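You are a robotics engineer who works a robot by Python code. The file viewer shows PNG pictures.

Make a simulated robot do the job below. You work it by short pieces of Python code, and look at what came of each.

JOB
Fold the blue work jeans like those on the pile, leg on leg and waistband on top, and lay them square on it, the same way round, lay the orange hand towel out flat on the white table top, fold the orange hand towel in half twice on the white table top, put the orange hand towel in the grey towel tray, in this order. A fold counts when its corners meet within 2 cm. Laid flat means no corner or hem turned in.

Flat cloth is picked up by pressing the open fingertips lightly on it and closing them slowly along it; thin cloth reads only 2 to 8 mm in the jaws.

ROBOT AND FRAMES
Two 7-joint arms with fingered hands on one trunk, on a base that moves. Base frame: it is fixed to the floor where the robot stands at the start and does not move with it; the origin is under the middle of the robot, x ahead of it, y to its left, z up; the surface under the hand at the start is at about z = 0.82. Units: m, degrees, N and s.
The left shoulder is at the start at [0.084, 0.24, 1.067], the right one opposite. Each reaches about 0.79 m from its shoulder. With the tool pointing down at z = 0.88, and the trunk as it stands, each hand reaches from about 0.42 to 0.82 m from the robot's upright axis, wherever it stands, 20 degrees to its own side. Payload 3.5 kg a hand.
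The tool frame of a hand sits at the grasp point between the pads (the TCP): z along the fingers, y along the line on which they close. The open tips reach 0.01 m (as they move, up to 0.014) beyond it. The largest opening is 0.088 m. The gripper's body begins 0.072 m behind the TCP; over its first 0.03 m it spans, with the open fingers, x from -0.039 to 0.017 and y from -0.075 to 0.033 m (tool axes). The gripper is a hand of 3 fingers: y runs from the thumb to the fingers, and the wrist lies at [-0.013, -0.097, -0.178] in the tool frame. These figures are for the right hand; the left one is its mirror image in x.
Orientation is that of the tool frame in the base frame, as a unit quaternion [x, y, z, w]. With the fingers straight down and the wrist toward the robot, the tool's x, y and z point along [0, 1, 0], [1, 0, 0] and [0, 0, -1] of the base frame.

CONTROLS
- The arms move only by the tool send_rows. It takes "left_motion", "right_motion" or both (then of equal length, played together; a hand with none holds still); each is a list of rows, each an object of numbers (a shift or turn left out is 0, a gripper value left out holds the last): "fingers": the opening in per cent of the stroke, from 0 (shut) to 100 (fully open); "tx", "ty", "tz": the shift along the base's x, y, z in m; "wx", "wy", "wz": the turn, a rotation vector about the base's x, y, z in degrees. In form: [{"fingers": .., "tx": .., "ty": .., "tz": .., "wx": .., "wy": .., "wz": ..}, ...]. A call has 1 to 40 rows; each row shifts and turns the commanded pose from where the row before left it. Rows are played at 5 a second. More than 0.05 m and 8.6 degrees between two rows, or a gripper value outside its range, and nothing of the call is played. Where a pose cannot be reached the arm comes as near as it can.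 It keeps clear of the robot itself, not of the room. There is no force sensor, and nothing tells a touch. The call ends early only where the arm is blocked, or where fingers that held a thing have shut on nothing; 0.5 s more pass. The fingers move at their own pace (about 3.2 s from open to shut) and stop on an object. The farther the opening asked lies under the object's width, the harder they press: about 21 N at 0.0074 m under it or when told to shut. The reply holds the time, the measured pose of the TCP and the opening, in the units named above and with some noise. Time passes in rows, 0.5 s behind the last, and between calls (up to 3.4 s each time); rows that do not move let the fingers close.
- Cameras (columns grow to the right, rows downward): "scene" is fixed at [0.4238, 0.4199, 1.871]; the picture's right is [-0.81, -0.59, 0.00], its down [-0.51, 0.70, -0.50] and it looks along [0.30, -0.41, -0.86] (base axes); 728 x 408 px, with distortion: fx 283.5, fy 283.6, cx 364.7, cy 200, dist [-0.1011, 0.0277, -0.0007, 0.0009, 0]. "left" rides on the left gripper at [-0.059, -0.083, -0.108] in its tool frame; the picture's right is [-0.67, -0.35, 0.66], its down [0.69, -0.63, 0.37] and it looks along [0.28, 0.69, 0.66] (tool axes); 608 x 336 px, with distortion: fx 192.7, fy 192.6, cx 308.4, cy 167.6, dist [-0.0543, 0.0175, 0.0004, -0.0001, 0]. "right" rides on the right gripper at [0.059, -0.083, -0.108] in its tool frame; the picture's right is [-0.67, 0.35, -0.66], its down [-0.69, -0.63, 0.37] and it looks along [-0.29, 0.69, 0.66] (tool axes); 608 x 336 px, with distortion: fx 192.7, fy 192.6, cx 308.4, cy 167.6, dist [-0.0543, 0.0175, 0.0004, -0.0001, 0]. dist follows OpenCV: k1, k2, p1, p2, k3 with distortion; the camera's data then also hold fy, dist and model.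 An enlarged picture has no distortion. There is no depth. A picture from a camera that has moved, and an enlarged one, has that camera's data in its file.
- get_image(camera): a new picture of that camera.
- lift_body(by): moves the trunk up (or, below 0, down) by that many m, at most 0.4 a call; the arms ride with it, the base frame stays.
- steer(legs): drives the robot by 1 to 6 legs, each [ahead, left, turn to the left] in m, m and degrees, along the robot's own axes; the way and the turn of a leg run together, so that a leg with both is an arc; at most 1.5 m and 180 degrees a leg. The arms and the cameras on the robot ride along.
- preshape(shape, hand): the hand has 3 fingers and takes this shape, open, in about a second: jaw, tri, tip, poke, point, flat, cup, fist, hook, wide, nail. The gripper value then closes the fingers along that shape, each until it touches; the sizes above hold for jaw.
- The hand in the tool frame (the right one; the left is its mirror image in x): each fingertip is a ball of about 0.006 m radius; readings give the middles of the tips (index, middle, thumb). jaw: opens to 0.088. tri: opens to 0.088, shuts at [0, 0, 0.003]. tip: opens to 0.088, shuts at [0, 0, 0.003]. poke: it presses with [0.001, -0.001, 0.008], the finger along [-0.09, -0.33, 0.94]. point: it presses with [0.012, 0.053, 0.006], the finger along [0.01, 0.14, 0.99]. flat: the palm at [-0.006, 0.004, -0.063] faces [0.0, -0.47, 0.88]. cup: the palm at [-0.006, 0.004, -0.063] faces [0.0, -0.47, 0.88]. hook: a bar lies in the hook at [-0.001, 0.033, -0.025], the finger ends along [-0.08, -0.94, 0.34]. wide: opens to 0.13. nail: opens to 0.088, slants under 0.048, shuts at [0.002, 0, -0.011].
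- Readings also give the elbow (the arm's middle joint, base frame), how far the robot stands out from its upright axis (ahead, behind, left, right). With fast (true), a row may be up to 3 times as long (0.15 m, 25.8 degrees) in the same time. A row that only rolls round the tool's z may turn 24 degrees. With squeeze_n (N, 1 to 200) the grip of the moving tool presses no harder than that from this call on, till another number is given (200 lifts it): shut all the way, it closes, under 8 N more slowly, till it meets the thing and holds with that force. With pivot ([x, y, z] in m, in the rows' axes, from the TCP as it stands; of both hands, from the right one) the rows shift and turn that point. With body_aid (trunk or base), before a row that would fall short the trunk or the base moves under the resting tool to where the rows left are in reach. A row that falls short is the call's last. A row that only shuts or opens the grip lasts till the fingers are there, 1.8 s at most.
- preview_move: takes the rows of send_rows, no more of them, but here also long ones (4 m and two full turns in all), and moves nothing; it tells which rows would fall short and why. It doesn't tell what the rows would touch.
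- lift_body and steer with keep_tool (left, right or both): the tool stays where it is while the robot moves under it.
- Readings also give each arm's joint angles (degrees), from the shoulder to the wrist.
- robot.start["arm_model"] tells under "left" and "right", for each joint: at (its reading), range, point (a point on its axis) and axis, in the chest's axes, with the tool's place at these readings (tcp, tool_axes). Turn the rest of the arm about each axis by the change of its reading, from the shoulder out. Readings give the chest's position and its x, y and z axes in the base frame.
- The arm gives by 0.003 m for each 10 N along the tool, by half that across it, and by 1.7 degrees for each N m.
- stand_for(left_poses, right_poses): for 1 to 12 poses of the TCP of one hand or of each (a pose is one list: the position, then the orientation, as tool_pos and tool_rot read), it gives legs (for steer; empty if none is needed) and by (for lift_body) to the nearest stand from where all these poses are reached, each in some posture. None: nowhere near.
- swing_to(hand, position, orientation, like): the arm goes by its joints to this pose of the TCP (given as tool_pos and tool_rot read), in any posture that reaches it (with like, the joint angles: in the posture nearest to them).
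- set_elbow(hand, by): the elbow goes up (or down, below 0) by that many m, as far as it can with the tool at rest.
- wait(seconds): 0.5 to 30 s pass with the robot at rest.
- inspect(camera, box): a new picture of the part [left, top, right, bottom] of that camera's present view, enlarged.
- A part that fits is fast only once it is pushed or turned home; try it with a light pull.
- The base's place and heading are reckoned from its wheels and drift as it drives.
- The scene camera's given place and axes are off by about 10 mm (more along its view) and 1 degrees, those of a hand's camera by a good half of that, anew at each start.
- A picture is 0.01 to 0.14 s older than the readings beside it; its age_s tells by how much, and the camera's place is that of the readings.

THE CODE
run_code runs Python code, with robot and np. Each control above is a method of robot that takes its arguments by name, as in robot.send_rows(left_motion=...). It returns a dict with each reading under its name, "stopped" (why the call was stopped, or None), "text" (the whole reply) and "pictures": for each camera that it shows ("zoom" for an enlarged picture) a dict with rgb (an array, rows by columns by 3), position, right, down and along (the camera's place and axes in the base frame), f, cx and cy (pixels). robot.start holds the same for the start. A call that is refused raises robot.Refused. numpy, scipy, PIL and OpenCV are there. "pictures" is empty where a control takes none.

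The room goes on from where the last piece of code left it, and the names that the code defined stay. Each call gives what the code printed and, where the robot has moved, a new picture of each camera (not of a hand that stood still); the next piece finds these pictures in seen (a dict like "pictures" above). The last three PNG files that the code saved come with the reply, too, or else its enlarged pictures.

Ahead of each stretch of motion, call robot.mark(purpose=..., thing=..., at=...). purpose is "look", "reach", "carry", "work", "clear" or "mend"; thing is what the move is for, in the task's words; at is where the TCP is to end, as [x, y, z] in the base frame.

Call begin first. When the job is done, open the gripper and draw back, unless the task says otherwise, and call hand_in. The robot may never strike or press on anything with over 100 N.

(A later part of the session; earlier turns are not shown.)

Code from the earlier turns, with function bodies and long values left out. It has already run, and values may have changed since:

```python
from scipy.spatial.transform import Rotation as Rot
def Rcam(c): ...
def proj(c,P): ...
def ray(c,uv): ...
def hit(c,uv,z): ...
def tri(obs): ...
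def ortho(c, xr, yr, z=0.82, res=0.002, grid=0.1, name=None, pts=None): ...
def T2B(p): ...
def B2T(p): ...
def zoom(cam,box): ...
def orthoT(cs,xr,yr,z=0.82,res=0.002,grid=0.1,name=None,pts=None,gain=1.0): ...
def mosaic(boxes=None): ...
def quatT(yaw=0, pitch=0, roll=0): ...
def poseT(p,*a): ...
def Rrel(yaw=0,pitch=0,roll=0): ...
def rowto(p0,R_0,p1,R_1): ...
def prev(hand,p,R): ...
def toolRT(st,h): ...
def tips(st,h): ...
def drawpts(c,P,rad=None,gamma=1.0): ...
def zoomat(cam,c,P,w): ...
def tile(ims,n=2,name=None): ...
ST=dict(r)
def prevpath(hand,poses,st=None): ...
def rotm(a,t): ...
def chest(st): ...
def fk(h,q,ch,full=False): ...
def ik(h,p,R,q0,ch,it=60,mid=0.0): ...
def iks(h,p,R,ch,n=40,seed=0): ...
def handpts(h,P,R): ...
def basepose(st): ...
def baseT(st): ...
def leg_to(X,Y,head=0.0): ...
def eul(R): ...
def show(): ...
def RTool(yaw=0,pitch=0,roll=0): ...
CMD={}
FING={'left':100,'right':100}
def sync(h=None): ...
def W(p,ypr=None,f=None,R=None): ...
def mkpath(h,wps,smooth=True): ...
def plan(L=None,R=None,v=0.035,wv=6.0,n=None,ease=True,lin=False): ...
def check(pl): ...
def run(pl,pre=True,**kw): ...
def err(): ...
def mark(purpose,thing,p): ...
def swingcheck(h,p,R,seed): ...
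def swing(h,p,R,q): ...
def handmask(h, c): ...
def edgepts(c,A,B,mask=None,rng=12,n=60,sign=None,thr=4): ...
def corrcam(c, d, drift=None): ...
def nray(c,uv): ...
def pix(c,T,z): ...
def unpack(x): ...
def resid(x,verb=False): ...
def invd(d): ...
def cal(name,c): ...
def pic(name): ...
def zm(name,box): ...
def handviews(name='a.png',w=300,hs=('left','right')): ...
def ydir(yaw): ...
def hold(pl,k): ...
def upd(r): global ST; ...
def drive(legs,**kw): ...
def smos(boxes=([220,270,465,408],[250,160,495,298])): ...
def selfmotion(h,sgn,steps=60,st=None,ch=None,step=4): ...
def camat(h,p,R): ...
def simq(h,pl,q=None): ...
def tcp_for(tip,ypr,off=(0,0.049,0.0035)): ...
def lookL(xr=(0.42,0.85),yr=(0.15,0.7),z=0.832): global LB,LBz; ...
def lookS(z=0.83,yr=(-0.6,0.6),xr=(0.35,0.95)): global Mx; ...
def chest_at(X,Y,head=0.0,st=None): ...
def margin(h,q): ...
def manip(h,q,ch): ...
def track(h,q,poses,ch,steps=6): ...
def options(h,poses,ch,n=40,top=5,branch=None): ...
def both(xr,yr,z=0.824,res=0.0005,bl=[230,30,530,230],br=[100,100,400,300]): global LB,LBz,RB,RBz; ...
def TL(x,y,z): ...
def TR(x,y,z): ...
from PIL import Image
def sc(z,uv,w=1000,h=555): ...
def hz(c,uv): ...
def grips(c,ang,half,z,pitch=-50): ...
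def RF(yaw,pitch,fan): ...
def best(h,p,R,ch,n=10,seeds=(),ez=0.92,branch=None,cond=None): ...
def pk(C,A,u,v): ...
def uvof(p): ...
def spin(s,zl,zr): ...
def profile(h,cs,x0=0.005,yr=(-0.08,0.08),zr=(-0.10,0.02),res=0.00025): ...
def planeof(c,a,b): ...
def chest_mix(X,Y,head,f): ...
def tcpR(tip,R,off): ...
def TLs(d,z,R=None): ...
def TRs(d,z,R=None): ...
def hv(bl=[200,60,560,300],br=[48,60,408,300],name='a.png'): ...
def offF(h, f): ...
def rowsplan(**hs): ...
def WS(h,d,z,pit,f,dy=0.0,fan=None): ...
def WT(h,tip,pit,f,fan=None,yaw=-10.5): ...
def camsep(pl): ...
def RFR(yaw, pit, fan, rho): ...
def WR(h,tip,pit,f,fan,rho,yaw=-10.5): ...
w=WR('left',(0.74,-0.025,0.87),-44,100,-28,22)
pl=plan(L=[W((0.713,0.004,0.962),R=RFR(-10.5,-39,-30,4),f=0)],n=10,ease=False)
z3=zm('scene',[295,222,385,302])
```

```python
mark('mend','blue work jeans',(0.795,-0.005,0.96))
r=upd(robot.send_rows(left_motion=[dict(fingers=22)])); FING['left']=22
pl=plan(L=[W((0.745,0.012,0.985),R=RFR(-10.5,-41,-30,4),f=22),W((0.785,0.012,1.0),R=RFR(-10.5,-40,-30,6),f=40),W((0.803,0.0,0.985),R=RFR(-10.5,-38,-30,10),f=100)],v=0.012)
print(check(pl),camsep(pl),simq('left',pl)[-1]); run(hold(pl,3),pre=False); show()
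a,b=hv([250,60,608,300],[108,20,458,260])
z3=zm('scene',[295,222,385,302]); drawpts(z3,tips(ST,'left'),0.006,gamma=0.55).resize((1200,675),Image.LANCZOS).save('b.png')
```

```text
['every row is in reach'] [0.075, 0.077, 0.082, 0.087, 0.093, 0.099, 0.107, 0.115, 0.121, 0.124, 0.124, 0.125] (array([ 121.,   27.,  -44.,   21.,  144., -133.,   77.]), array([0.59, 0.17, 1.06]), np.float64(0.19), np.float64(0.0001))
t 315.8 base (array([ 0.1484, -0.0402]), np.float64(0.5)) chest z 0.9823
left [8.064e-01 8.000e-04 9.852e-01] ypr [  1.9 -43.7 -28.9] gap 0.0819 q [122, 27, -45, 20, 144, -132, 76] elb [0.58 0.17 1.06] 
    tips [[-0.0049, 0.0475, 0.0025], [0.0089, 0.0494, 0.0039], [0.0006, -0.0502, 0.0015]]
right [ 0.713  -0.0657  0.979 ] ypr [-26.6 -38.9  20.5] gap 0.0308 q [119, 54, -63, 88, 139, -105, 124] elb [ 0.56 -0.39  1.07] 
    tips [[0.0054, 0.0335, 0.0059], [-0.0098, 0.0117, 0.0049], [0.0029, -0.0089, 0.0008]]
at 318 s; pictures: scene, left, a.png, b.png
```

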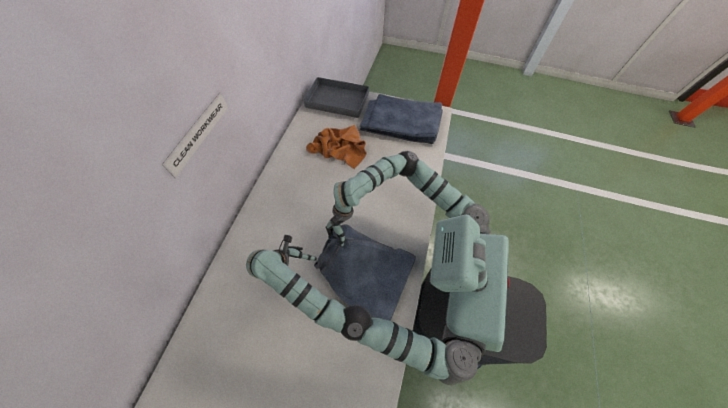

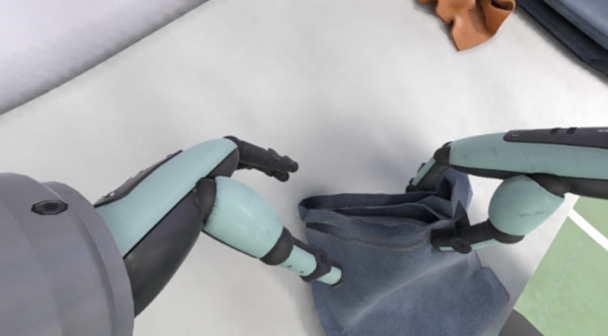

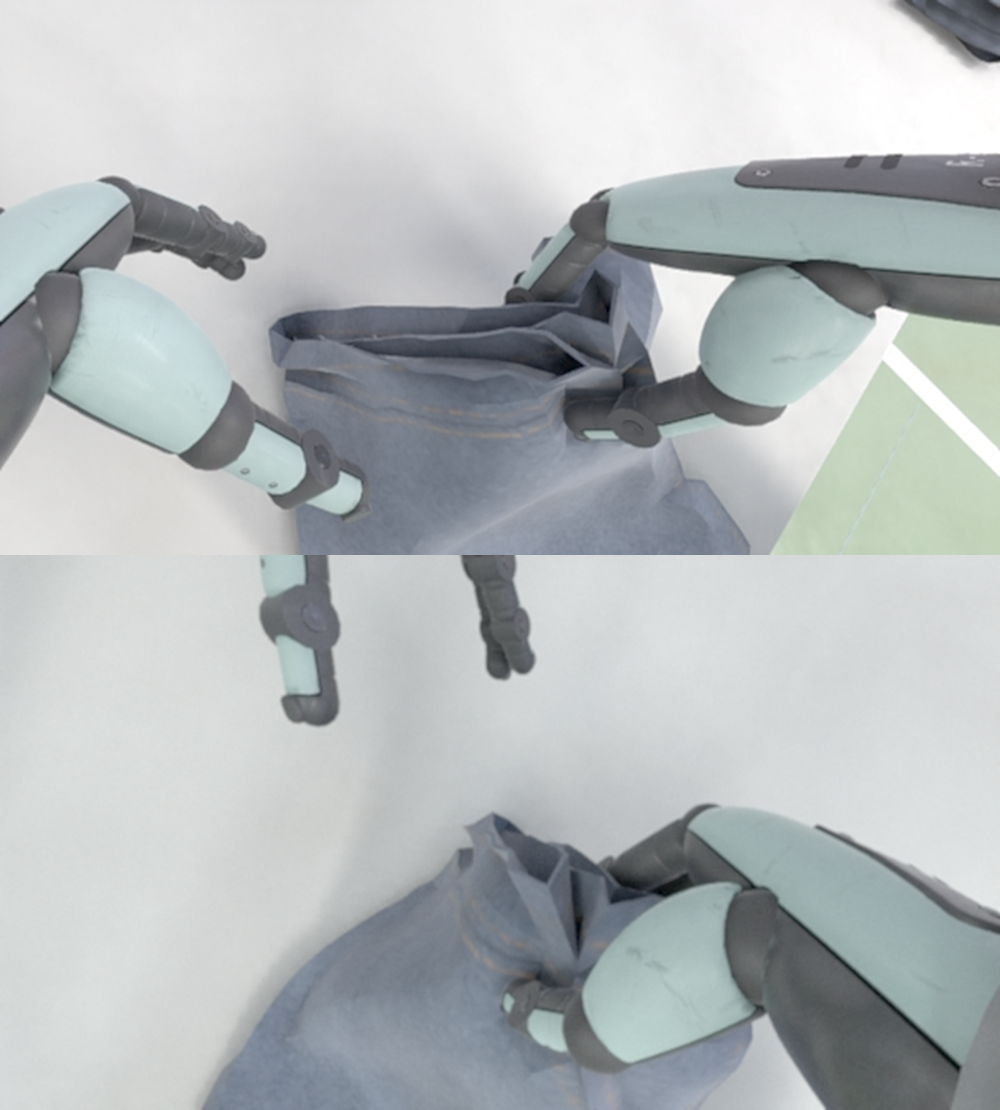

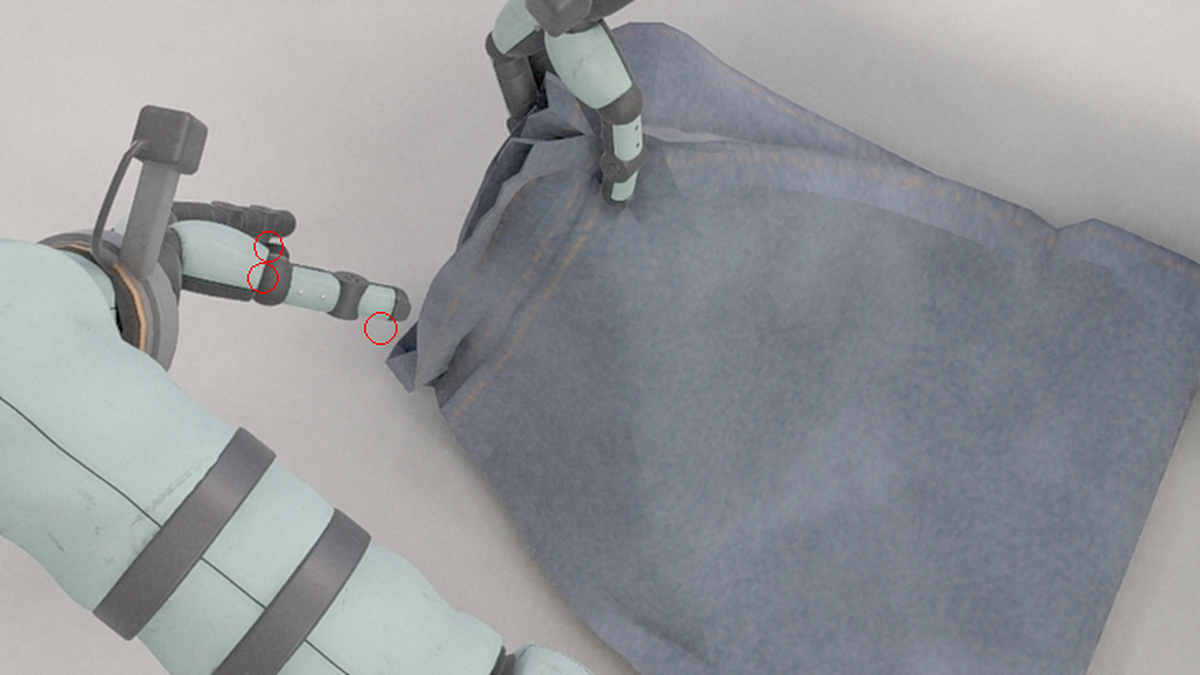

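```python
P1,e=tri([(a,sc(a,(270,329))),(b,sc(b,(493,813-555)))]);print('corner',B2T(P1).round(4),np.round(e,4))
P2,e=tri([(a,sc(a,(277,366))),(b,sc(b,(466,826-555)))]);print('corner2',B2T(P2).round(4),np.round(e,4))
P3,e=tri([(a,sc(a,(284,384))),(b,sc(b,(457,852-555)))]);print('base',B2T(P3).round(4),np.round(e,4))
print(B2T(proj(z3,P1)) if 0 else np.array(proj(z3,P1))*1200/728, np.array(proj(z3,P2))*1200/728)
P4,e=tri([(a,sc(a,(270,329))),(z3,sc(z3,(387,362),1200,675))]);print('cornerS',B2T(P4).round(4),np.round(e,4))
z1=zm('left',[285,165,485,275]);drawpts(z1,[],gamma=0.5).resize((1216,672),Image.LANCZOS).save('a.png')
```

```text
corner [ 0.8027 -0.0045  0.8542] [0.0008 0.0008]
corner2 [0.7852 0.0073 0.8664] [0.0002 0.0002]
base [0.7712 0.0118 0.8488] [0.0002 0.0002]
[379.34309178 378.04383596] [403.49898899 405.81117359]
cornerS [ 0.8019 -0.0076  0.8614] [0.0034 0.0034]
at 320 s; pictures: a.png
```

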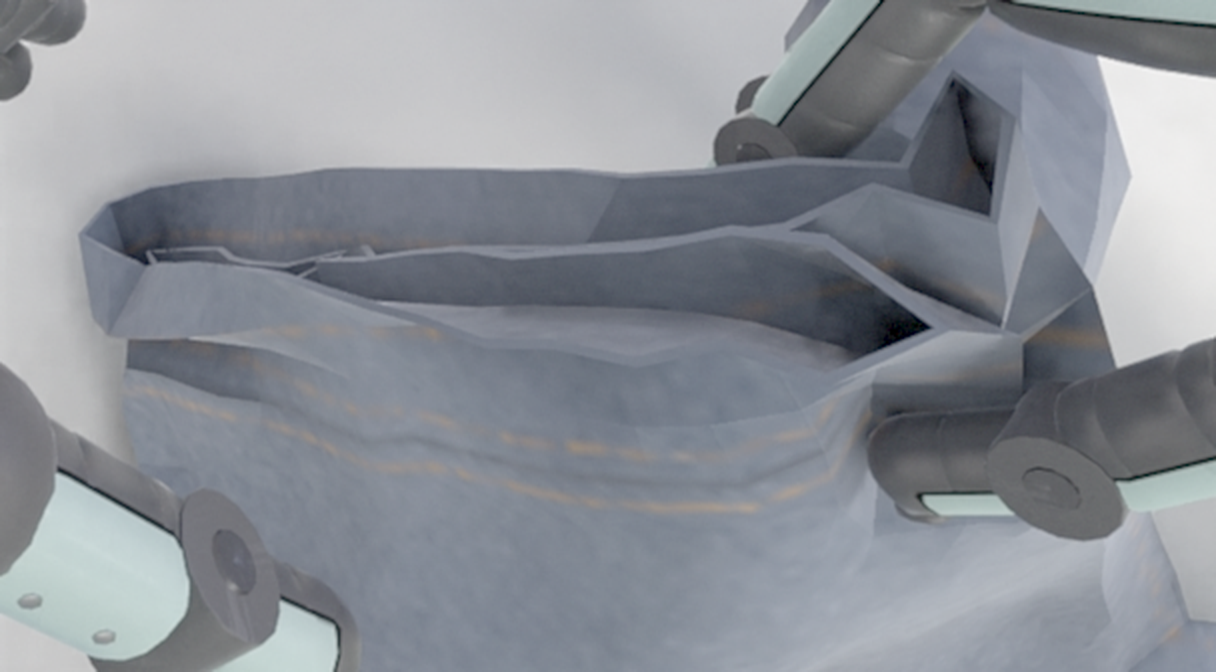

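```python
mark('mend','blue work jeans',(0.69,-0.068,0.922))
pl=plan(R=[W((0.703,-0.066,0.95),R=RF(-10.5,-28,26)),W((0.69,-0.068,0.922),R=RF(-10.5,-20,26))],v=0.008,wv=3)
print(check(pl)); run(pl,pre=False); show()
a,b=hv([250,100,608,300],[108,20,458,260])
z3=zm('scene',[295,222,385,302]); drawpts(z3,tips(ST,'left'),0.006,gamma=0.55).resize((1200,675),Image.LANCZOS).save('b.png')
```

```text
['every row is in reach']
t 323.1 base (array([ 0.1484, -0.0402]), np.float64(0.5)) chest z 0.9823
left [8.060e-01 6.000e-04 9.852e-01] ypr [  1.9 -43.7 -28.9] gap 0.0819 q [122, 27, -45, 20, 144, -132, 76] elb [0.58 0.17 1.06] 
    tips [[-0.0049, 0.0475, 0.0025], [0.0089, 0.0494, 0.0039], [0.0006, -0.0502, 0.0015]]
right [ 0.6902 -0.0685  0.9222] ypr [-19.9 -22.3  24.2] gap 0.0314 q [112, 60, -63, 111, 114, -94, 131] elb [ 0.55 -0.42  1.05] 
    tips [[0.0054, 0.0335, 0.0059], [-0.0098, 0.0117, 0.0049], [0.0037, -0.0082, -0.0003]]
at 325 s; pictures: scene, right, a.png, b.png
```

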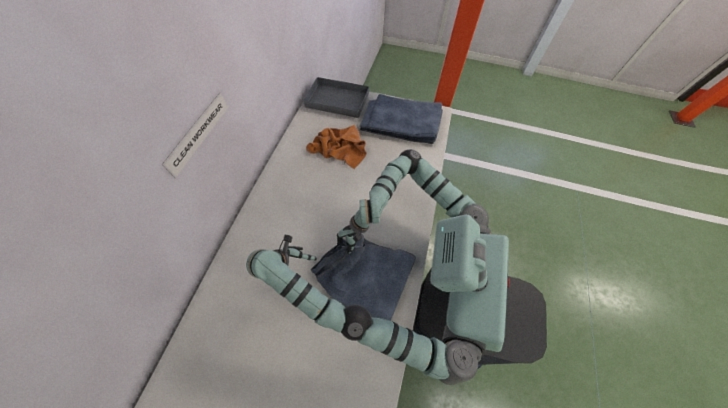

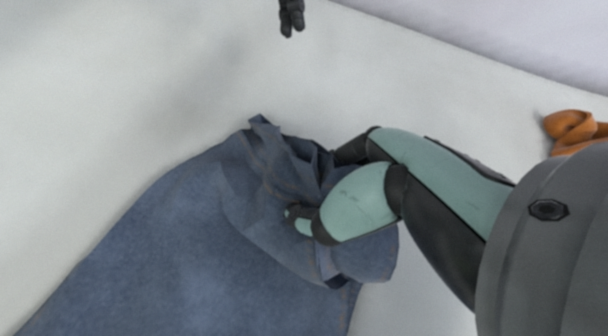

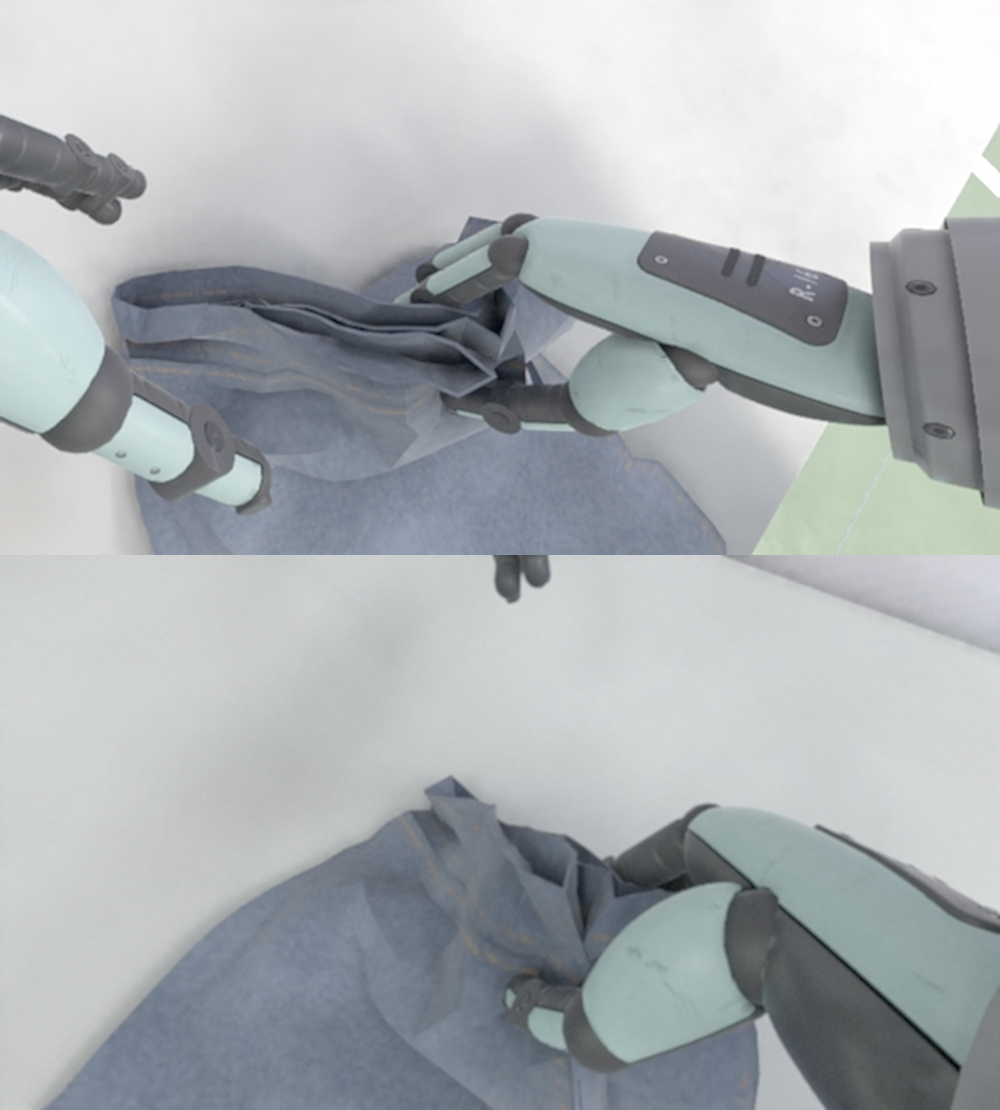

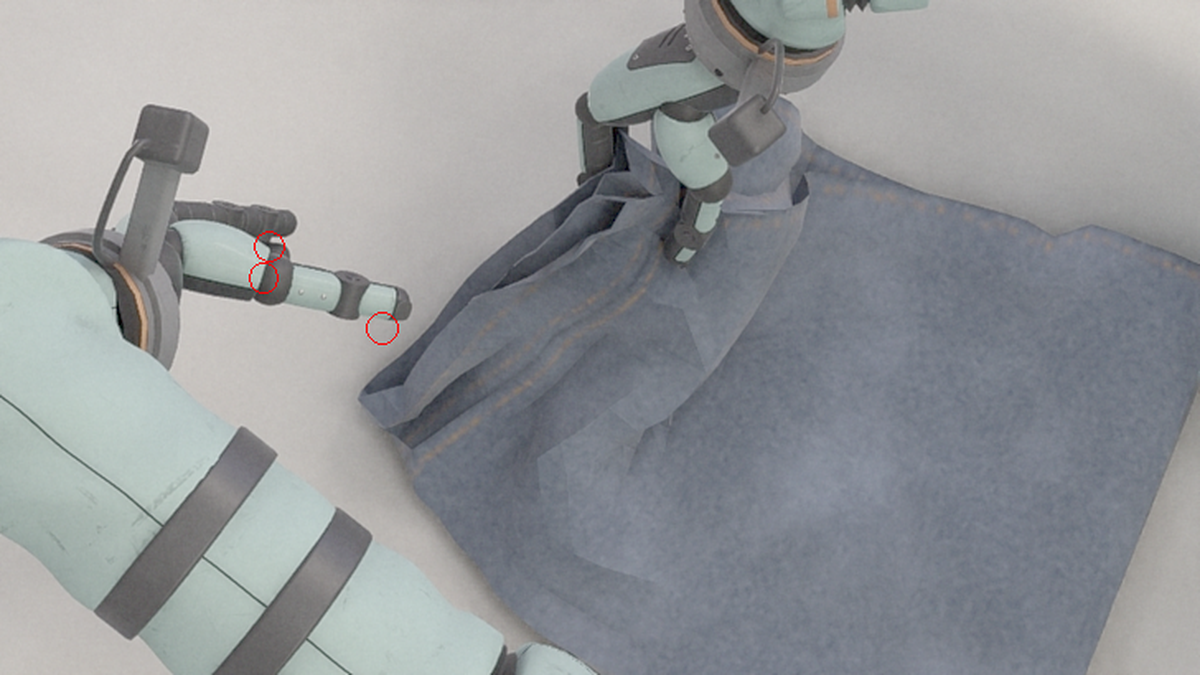

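```python
mark('mend','blue work jeans',(0.80,-0.085,0.895))
drive([leg_to(0.183,-0.04,0.5)]); sync(); 
pl=plan(R=[W((0.765,-0.076,0.908),R=RF(-10.5,-33,26)),W((0.80,-0.085,0.895),R=RF(-10.5,-42,26))],v=0.01,wv=3)
print(check(pl),camsep(pl)); run(pl,pre=False); show()
a,b=hv([250,60,608,300],[108,20,458,260])
lookS(0.84,(-0.3,0.3),(0.38,0.95))
```

```text
['every row is in reach'] [0.186, 0.178, 0.168, 0.159, 0.151, 0.145, 0.14, 0.138, 0.137, 0.137, 0.138]
t 330.8 base (array([ 0.1819, -0.0417]), np.float64(0.3)) chest z 0.9823
left [8.396e-01 8.000e-04 9.855e-01] ypr [  1.9 -43.7 -28.9] gap 0.0819 q [121, 27, -45, 22, 144, -132, 77] elb [0.62 0.17 1.06] 
    tips [[-0.0049, 0.0475, 0.0025], [0.0089, 0.0494, 0.0039], [0.0006, -0.0502, 0.0015]]
right [ 0.7999 -0.0845  0.8946] ypr [-28.8 -45.2  19.1] gap 0.031 q [109, 50, -64, 76, 135, -101, 110] elb [ 0.61 -0.38  1.02] 
    tips [[0.0054, 0.0335, 0.0059], [-0.0098, 0.0117, 0.0049], [0.0037, -0.0082, -0.0003]]
at 334 s; pictures: scene, right, left, a.png, b.png
```

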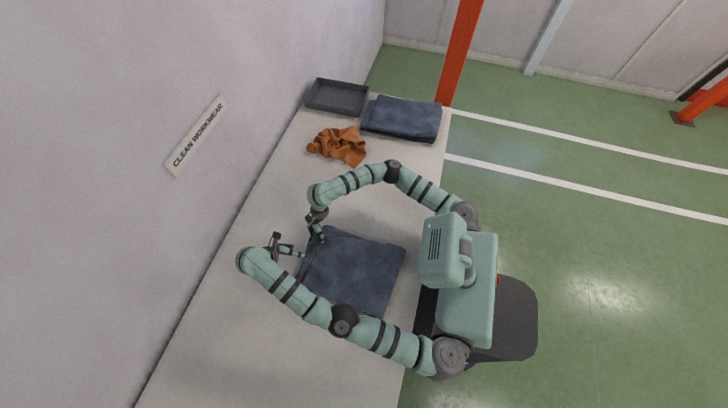

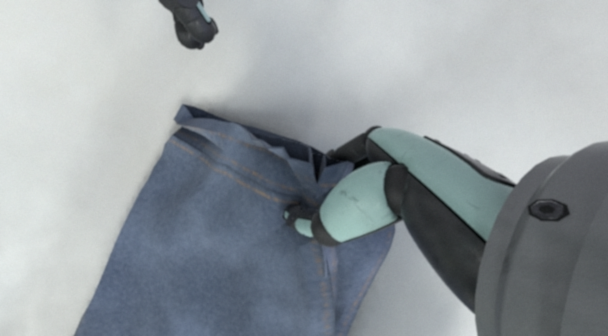

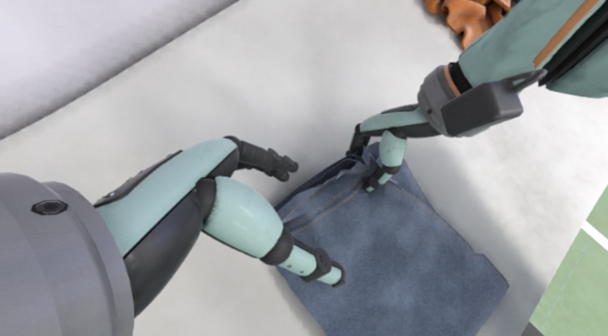

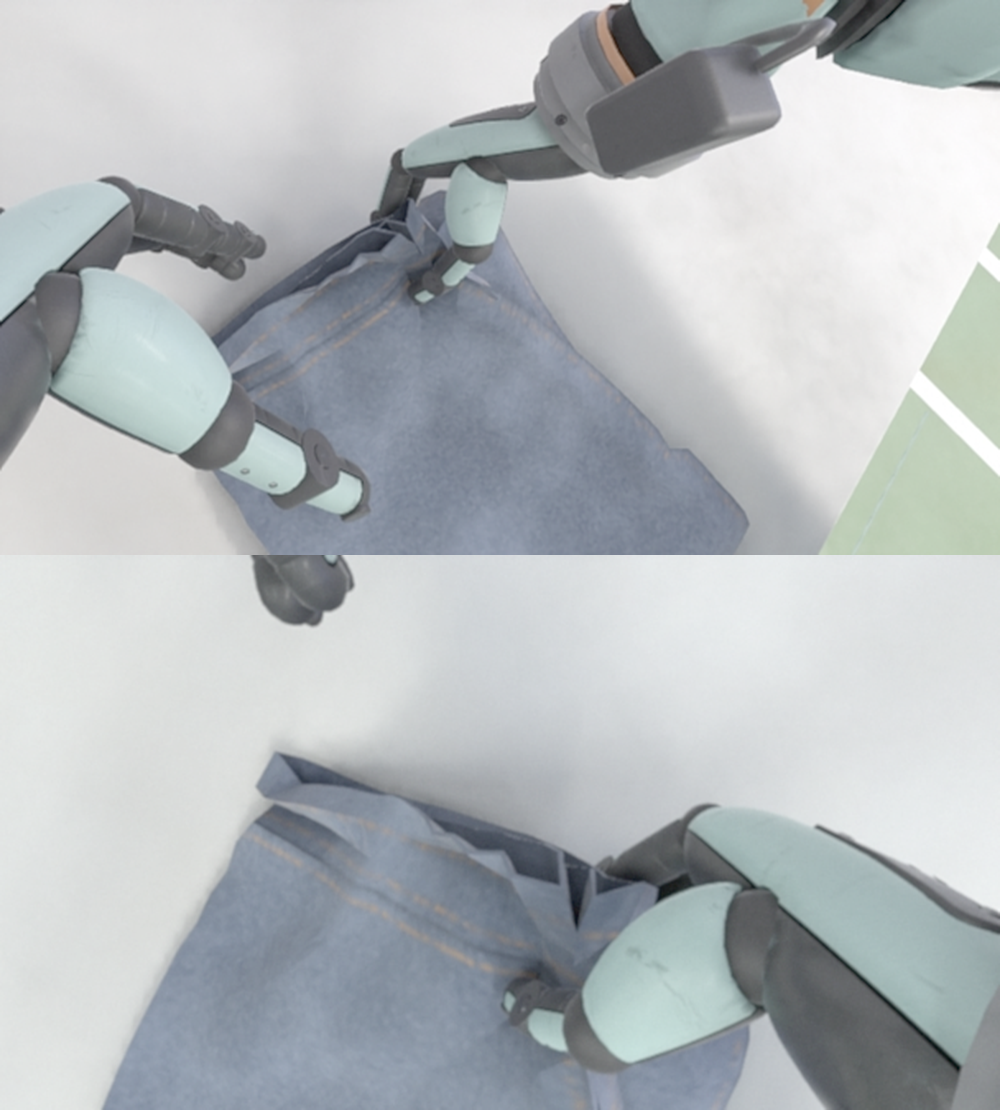

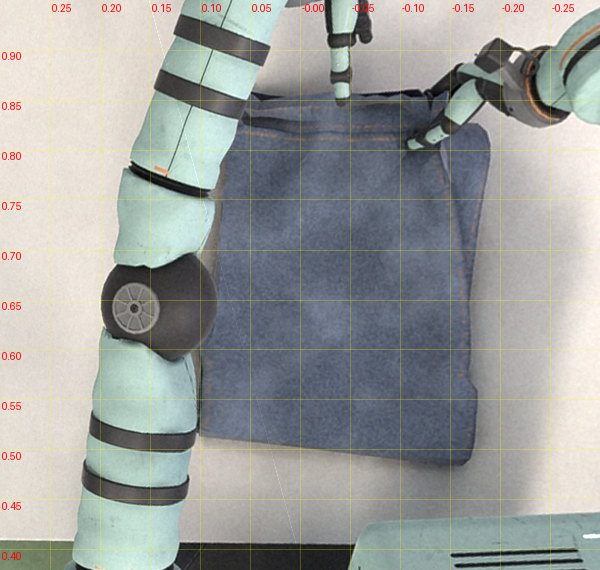

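```python
z1=zm('left',[270,135,400,225]);z2=zm('right',[165,90,345,190])
tile([drawpts(z,[],gamma=0.5).resize((1000,555),Image.LANCZOS) for z in (z1,z2)],1,'a.png')
for h in ('left','right'): print(B2T(tips(ST,h)).round(4))
print(B2T(np.array(z1['position'])),B2T(np.array(z2['position'])))
```

```text
[[ 0.873  -0.0191  0.9576]
 [ 0.873  -0.0081  0.9489]
 [ 0.8017  0.0163  1.0146]]
[[ 0.8238 -0.0814  0.87  ]
 [ 0.8015 -0.0916  0.8803]
 [ 0.7958 -0.0805  0.9015]]
[0.85521954 0.00984937 1.13288495] [ 0.82076858 -0.08606584  1.03941   ]
at 337 s; pictures: a.png
```

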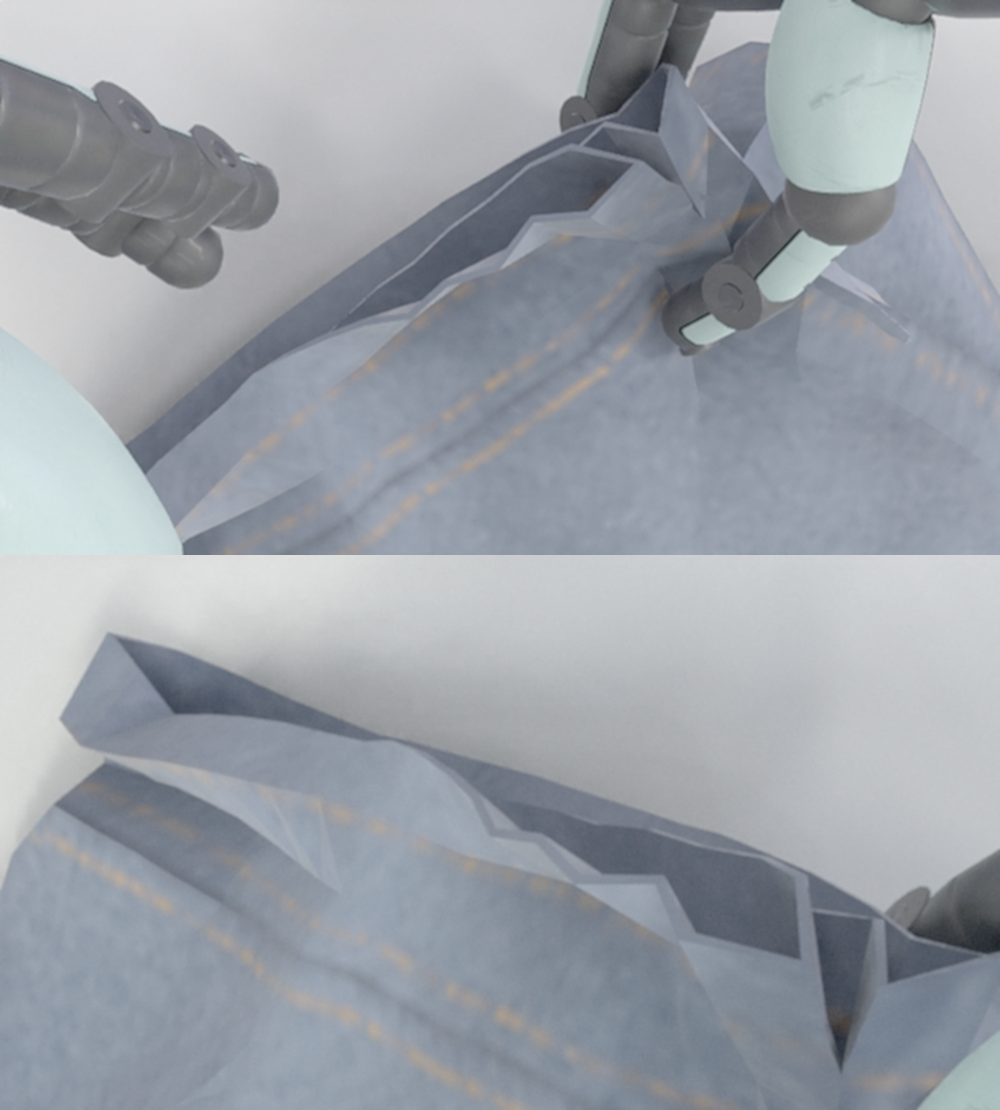

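```python
for nm,u,v in [('top kink1',(527,217),(662,878)),('top kink2',(592,214),(692,934)),('ply2 kink',(568,146),(803,876)),('top kink3',(502,266),(580,878)),('top kink4',(440,293),(540,838)),('top kink5',(420,305),(490,832)),('top5',(250,375),(392,741)),('ply3',(605,123),(880,918))]:
    P,e=tri([(z1,sc(z1,u)),(z2,sc(z2,(v[0],v[1]-555)))]);print(nm,B2T(P).round(4),np.round(e,4))
for u in [(560,135),(445,200),(330,285),(230,360),(130,443)]:
    print(u,[B2T(hit(z1,sc(z1,u),z)).round(3).tolist() for z in (0.85,0.875,0.90)])
for v in [(880,912),(720,832),(560,780),(400,740),(190,652),(108,634)]:
    print(v,[B2T(hit(z2,sc(z2,(v[0],v[1]-555)),z)).round(3).tolist() for z in (0.85,0.875,0.90)])
```

```text
top kink1 [ 0.836  -0.0626  0.9147] [0.0002 0.0002]
top kink2 [ 0.8292 -0.0693  0.9245] [0.0004 0.0004]
ply2 kink [ 0.8406 -0.0791  0.915 ] [0.0002 0.0002]
top kink3 [ 0.8329 -0.0525  0.9138] [0.0001 0.0001]
top kink4 [ 0.8372 -0.0425  0.9025] [0.0006 0.0006]
top kink5 [ 0.8371 -0.0369  0.9045] [0.0008 0.0008]
top5 [ 0.8504 -0.0046  0.8724] [0.0005 0.0005]
ply3 [ 0.8386 -0.0895  0.9121] [0.0004 0.0004]
(560, 135) [[0.84, -0.106, 0.85], [0.841, -0.096, 0.875], [0.842, -0.085, 0.9]]
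(445, 200) [[0.848, -0.071, 0.85], [0.849, -0.064, 0.875], [0.849, -0.057, 0.9]]
(330, 285) [[0.853, -0.035, 0.85], [0.853, -0.031, 0.875], [0.853, -0.027, 0.9]]
(230, 360) [[0.856, -0.005, 0.85], [0.856, -0.004, 0.875], [0.856, -0.002, 0.9]]
(130, 443) [[0.858, 0.025, 0.85], [0.858, 0.024, 0.875], [0.858, 0.023, 0.9]]
(880, 912) [[0.849, -0.091, 0.85], [0.845, -0.091, 0.875], [0.842, -0.09, 0.9]]
(720, 832) [[0.855, -0.058, 0.85], [0.85, -0.062, 0.875], [0.846, -0.066, 0.9]]
(560, 780) [[0.856, -0.026, 0.85], [0.851, -0.034, 0.875], [0.846, -0.042, 0.9]]
(400, 740) [[0.854, 0.005, 0.85], [0.85, -0.007, 0.875], [0.846, -0.019, 0.9]]
(190, 652) [[0.859, 0.049, 0.85], [0.854, 0.031, 0.875], [0.849, 0.013, 0.9]]
(108, 634) [[0.858, 0.065, 0.85], [0.853, 0.045, 0.875], [0.848, 0.025, 0.9]]
at 337 s; pictures: none, as the robot has not moved
```

```python
p,Rm=CMD['right']; pT=B2T(p)
yw=-5
wl=[WR('left',(0.885,-0.025,0.885),-42,100,-30,20,yw),WR('left',(0.878,-0.031,0.843),-44,100,-30,25,yw),WR('left',(0.85,-0.031,0.835),-46,100,-30,25,yw)]
pl=plan(L=wl,R=[W(pT+[0,0,0.02]),W(pT+[0,0,0.025]),W(pT+[0,0,0.025])],v=0.014,wv=4)
print(check(pl),camsep(pl)); print(simq('left',pl)[::3])
mark('mend','blue work jeans',(0.79,-0.015,0.89))
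run(pl); print(B2T(tips(ST,'left')).round(4)); err()
a,b=hv([200,20,600,280],[108,20,458,260])
z3=zm('scene',[275,212,365,292]); drawpts(z3,tips(ST,'left'),0.006,gamma=0.55).resize((1200,675),Image.LANCZOS).save('b.png')
```

```text
['left hand would fall short: row 2, 3, 5 (row 2: the arm is stretched; short by 0.008 m and 1.0 degrees; another posture of the arm reaches the last pose; with body_aid the robot looks for a place from which the rows are in reach)'] [0.134, 0.128, 0.121, 0.117, 0.116, 0.118, 0.121, 0.126, 0.131, 0.13, 0.126, 0.125]
[(array([ 124.,   24.,  -46.,   11.,  144., -132.,   71.]), array([0.62, 0.15, 1.07]), np.float64(0.194), np.float64(0.0007)), (array([ 120.,   18.,   21.,    5.,   77., -132.,   64.]), array([0.62, 0.15, 1.06]), np.float64(0.185), np.float64(0.0145)), (array([ 116.,   17.,   38.,    5.,   62., -129.,   59.]), array([0.63, 0.16, 1.03]), np.float64(0.176), np.float64(0.0206)), (array([ 113.,   16.,   40.,    4.,   63., -130.,   57.]), array([0.63, 0.16, 1.01]), np.float64(0.15), np.float64(0.0157))]
NOT RUN ['left hand would fall short: row 2, 3, 5 (row 2: the arm is stretched; short by 0.008 m and 1.0 degrees; another posture of the arm reaches the last pose; with body_aid the robot looks for a place from which the rows are in reach)']
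[[ 0.873  -0.0191  0.9576]
 [ 0.873  -0.0081  0.9489]
 [ 0.8017  0.0163  1.0146]]
left meas-cmd mm [ 0.3  0.1 -0.3]
right meas-cmd mm [-0.1  0.5 -0.4]
at 341 s; pictures: scene, a.png, b.png
```

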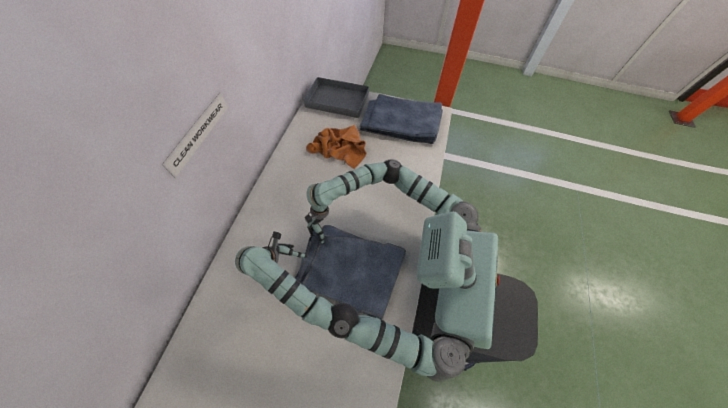

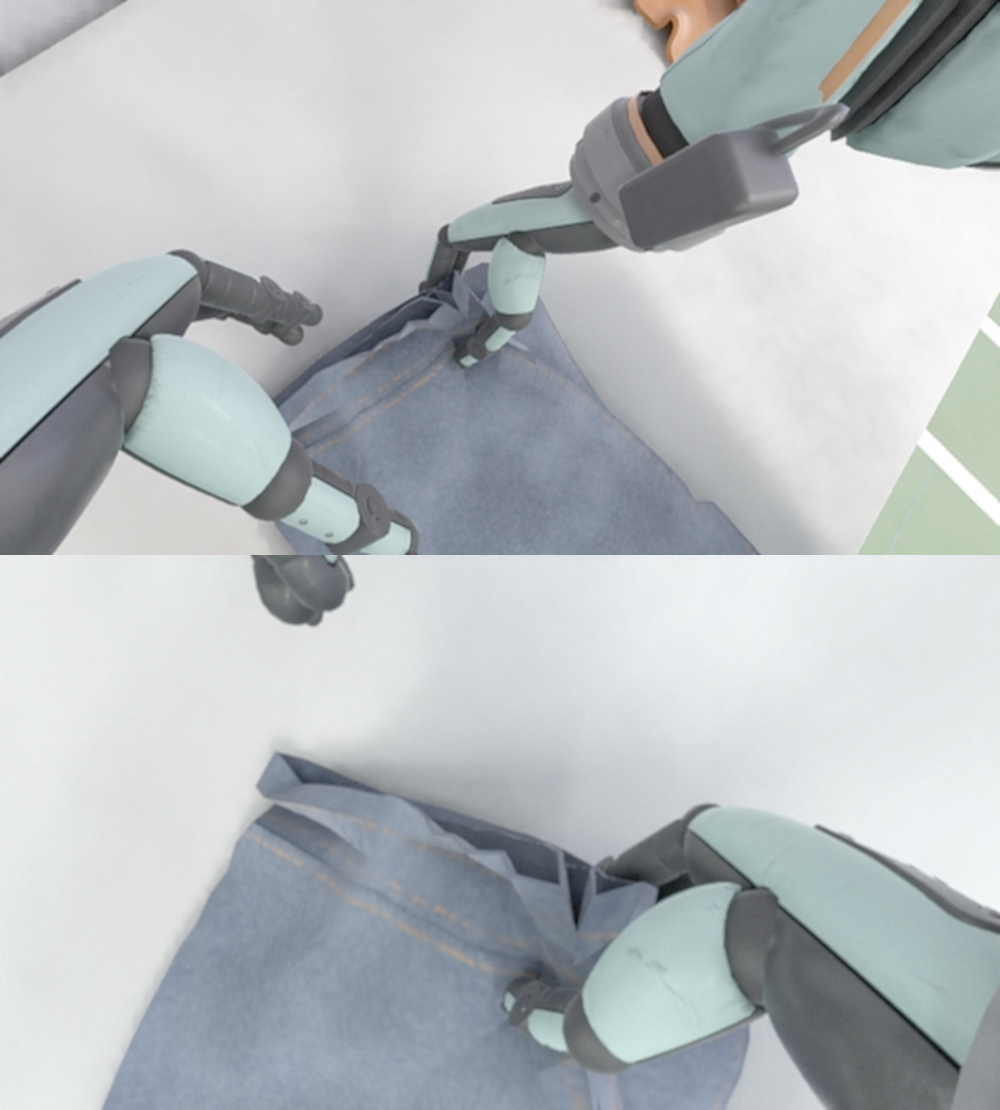

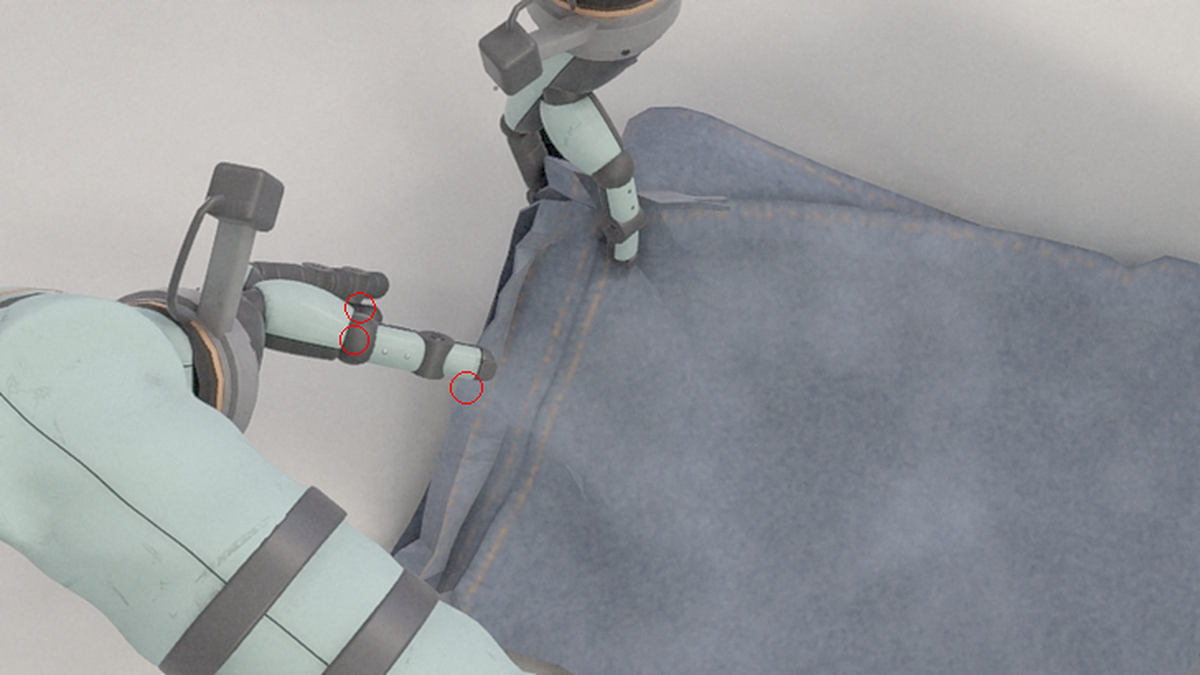

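```python
wl=[WR('left',(0.868,-0.022,0.895),-38,100,-30,18,yw),WR('left',(0.866,-0.031,0.848),-39,100,-30,25,yw),WR('left',(0.838,-0.031,0.837),-44,100,-30,25,yw)]
pl=plan(L=wl,R=[W(pT+[-0.012,0,0.02]),W(pT+[-0.015,0,0.025]),W(pT+[-0.015,0,0.025])],v=0.014,wv=4)
print(check(pl),camsep(pl)); 
for o in simq('left',pl)[::2]: print(o)
print([B2T(p+Q@[0,-0.05,0.002]).round(3).tolist() for p,Q in zip(pl['left']['p'],pl['left']['R'])][4:])
```

```text
['every row is in reach'] [0.133, 0.126, 0.117, 0.112, 0.11, 0.11, 0.114, 0.119, 0.125, 0.126, 0.124, 0.123]
(array([ 120.,   27.,  -45.,   22.,  144., -131.,   76.]), array([0.62, 0.17, 1.06]), np.float64(0.189), np.float64(0.0001))
(array([ 114.,   30.,  -44.,   32.,  143., -127.,   77.]), array([0.63, 0.19, 1.03]), np.float64(0.18), np.float64(0.0))
(array([ 110.,   31.,  -43.,   37.,  141., -122.,   75.]), array([0.63, 0.2 , 1.01]), np.float64(0.171), np.float64(0.0))
(array([ 107.,   29.,  -42.,   35.,  141., -120.,   69.]), array([0.63, 0.2 , 0.99]), np.float64(0.165), np.float64(0.0))
(array([ 106.,   27.,  -41.,   30.,  141., -121.,   63.]), array([0.63, 0.19, 0.98]), np.float64(0.162), np.float64(0.0))
(array([ 102.,   29.,  -41.,   38.,  144., -122.,   70.]), array([0.63, 0.21, 0.96]), np.float64(0.147), np.float64(0.0))
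[[0.797, 0.008, 0.963], [0.798, 0.008, 0.949], [0.798, 0.009, 0.934], [0.799, 0.009, 0.92], [0.8, 0.01, 0.911], [0.794, 0.01, 0.907], [0.783, 0.01, 0.906], [0.778, 0.01, 0.906]]
at 344 s; pictures: scene
```

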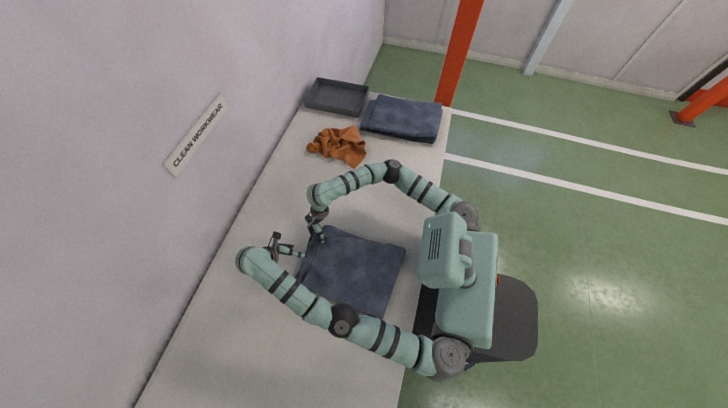

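```python
run(pl,pre=False); print(B2T(tips(ST,'left')).round(4)); err()
a,b=hv([200,20,600,280],[108,20,458,260])
z3=zm('scene',[275,212,365,292]); drawpts(z3,tips(ST,'left'),0.006,gamma=0.55).resize((1200,675),Image.LANCZOS).save('b.png')
```

```text
[[ 0.8359 -0.0408  0.844 ]
 [ 0.835  -0.0306  0.8345]
 [ 0.7758  0.0112  0.9042]]
left meas-cmd mm [-2.1  0.8 -1.5]
right meas-cmd mm [ 0.1  0.2 -0.5]
at 351 s; pictures: scene, right, left, a.png, b.png
```

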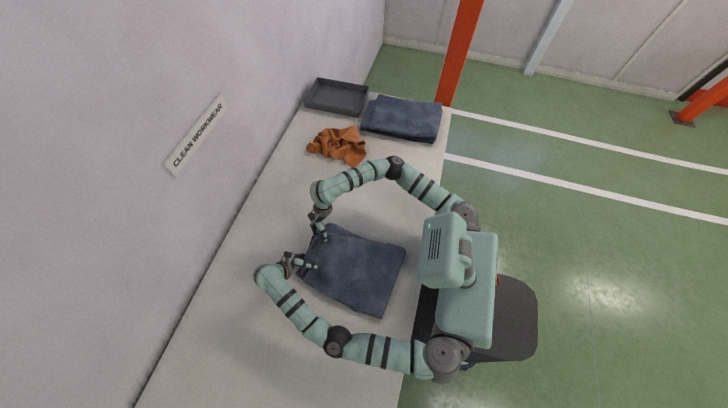

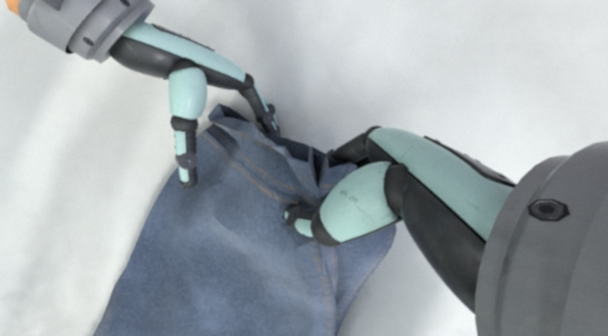

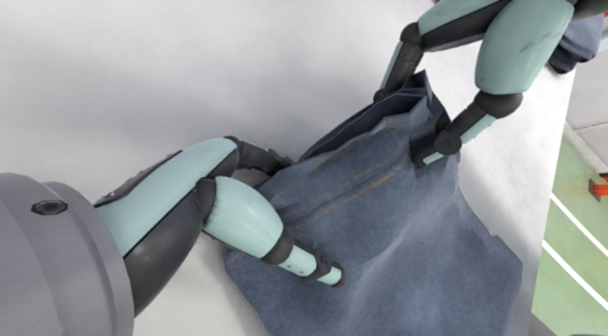

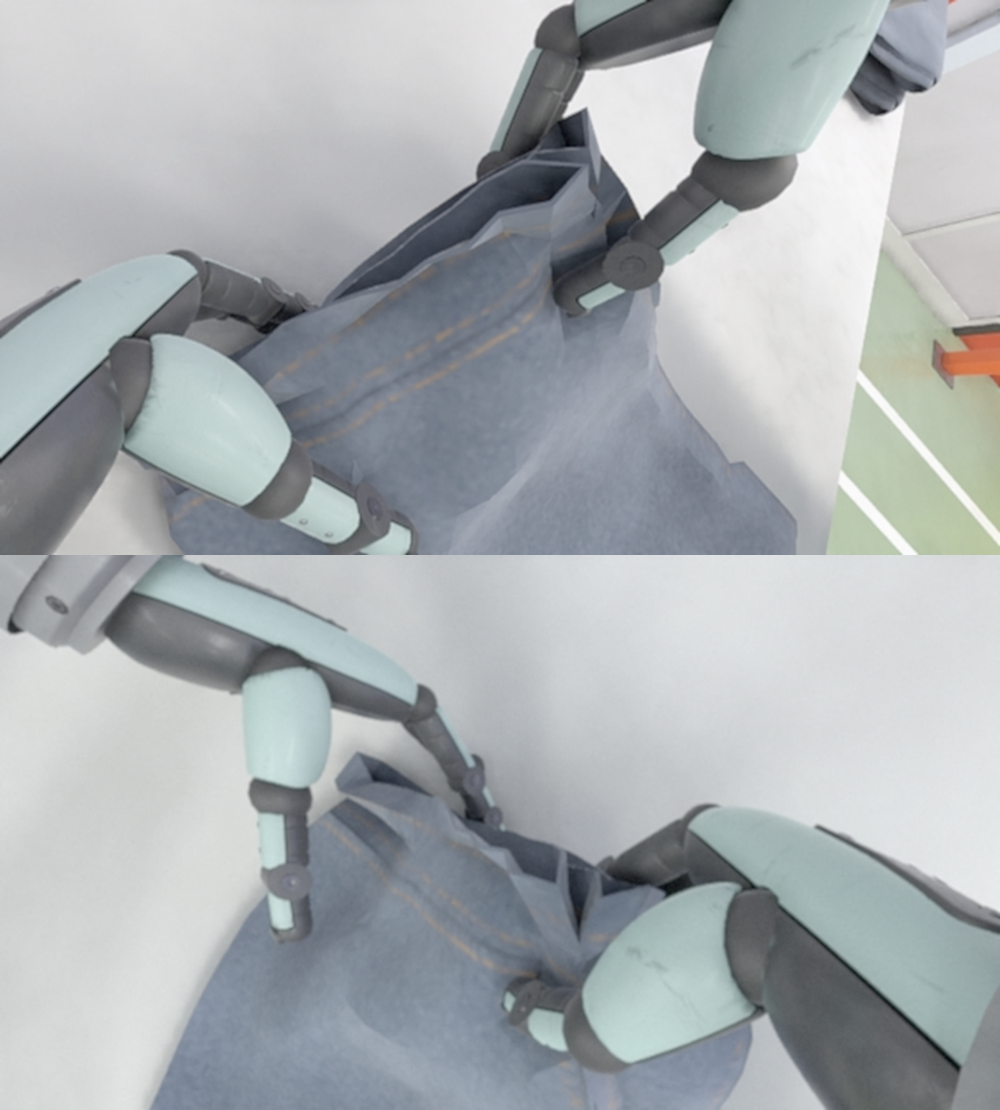

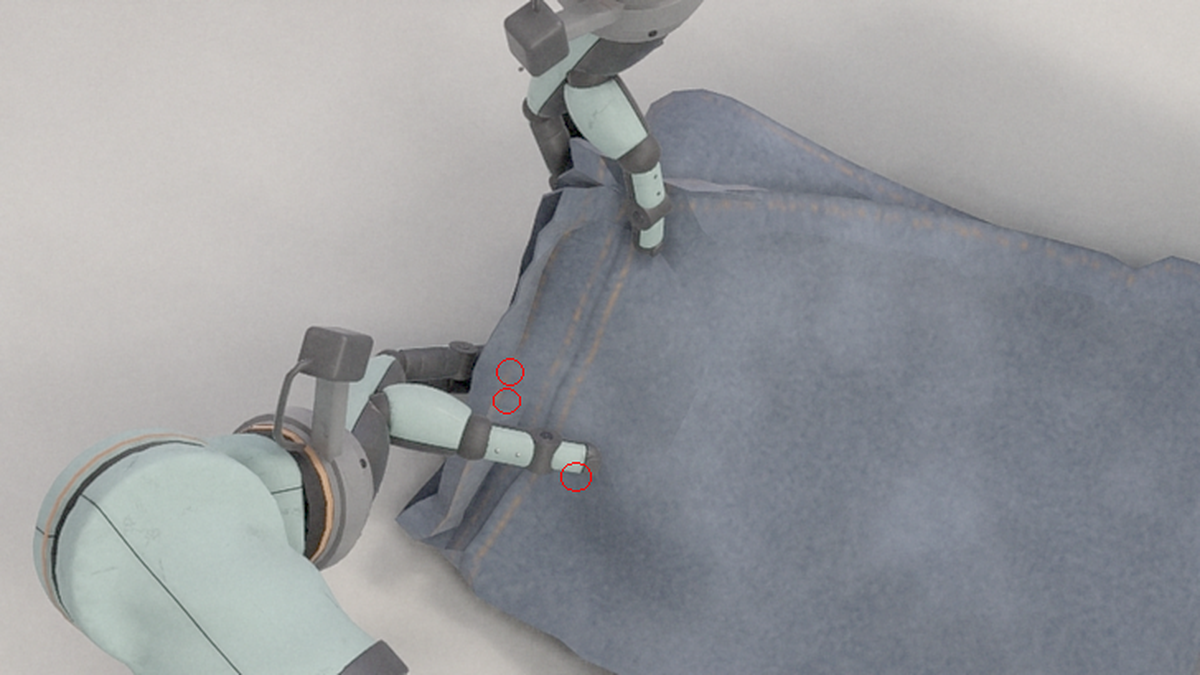

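```python
wl=[WR('left',(0.815,-0.032,0.833),-47,100,-30,25,yw),WR('left',(0.798,-0.030,0.842),-47,100,-30,22,yw),WR('left',(0.792,-0.026,0.862),-46,100,-30,16,yw)]
pl=plan(L=wl,v=0.008,wv=3)
print(check(pl),camsep(pl)); run(pl,pre=False); print(B2T(tips(ST,'left')).round(4)); err()
a,b=hv([200,20,600,280],[108,20,458,260])
z3=zm('scene',[275,212,365,292]); drawpts(z3,tips(ST,'left'),0.006,gamma=0.55).resize((1200,675),Image.LANCZOS).save('b.png')
```

```text
['every row is in reach'] [0.123, 0.122, 0.121, 0.119, 0.114, 0.11, 0.105, 0.099, 0.095, 0.093]
[[ 0.7845 -0.0337  0.874 ]
 [ 0.7892 -0.0254  0.8603]
 [ 0.7275  0.0021  0.9349]]
left meas-cmd mm [-2.6  1.3 -1. ]
right meas-cmd mm [ 0.1  0.4 -0.4]
at 358 s; pictures: scene, left, a.png, b.png
```

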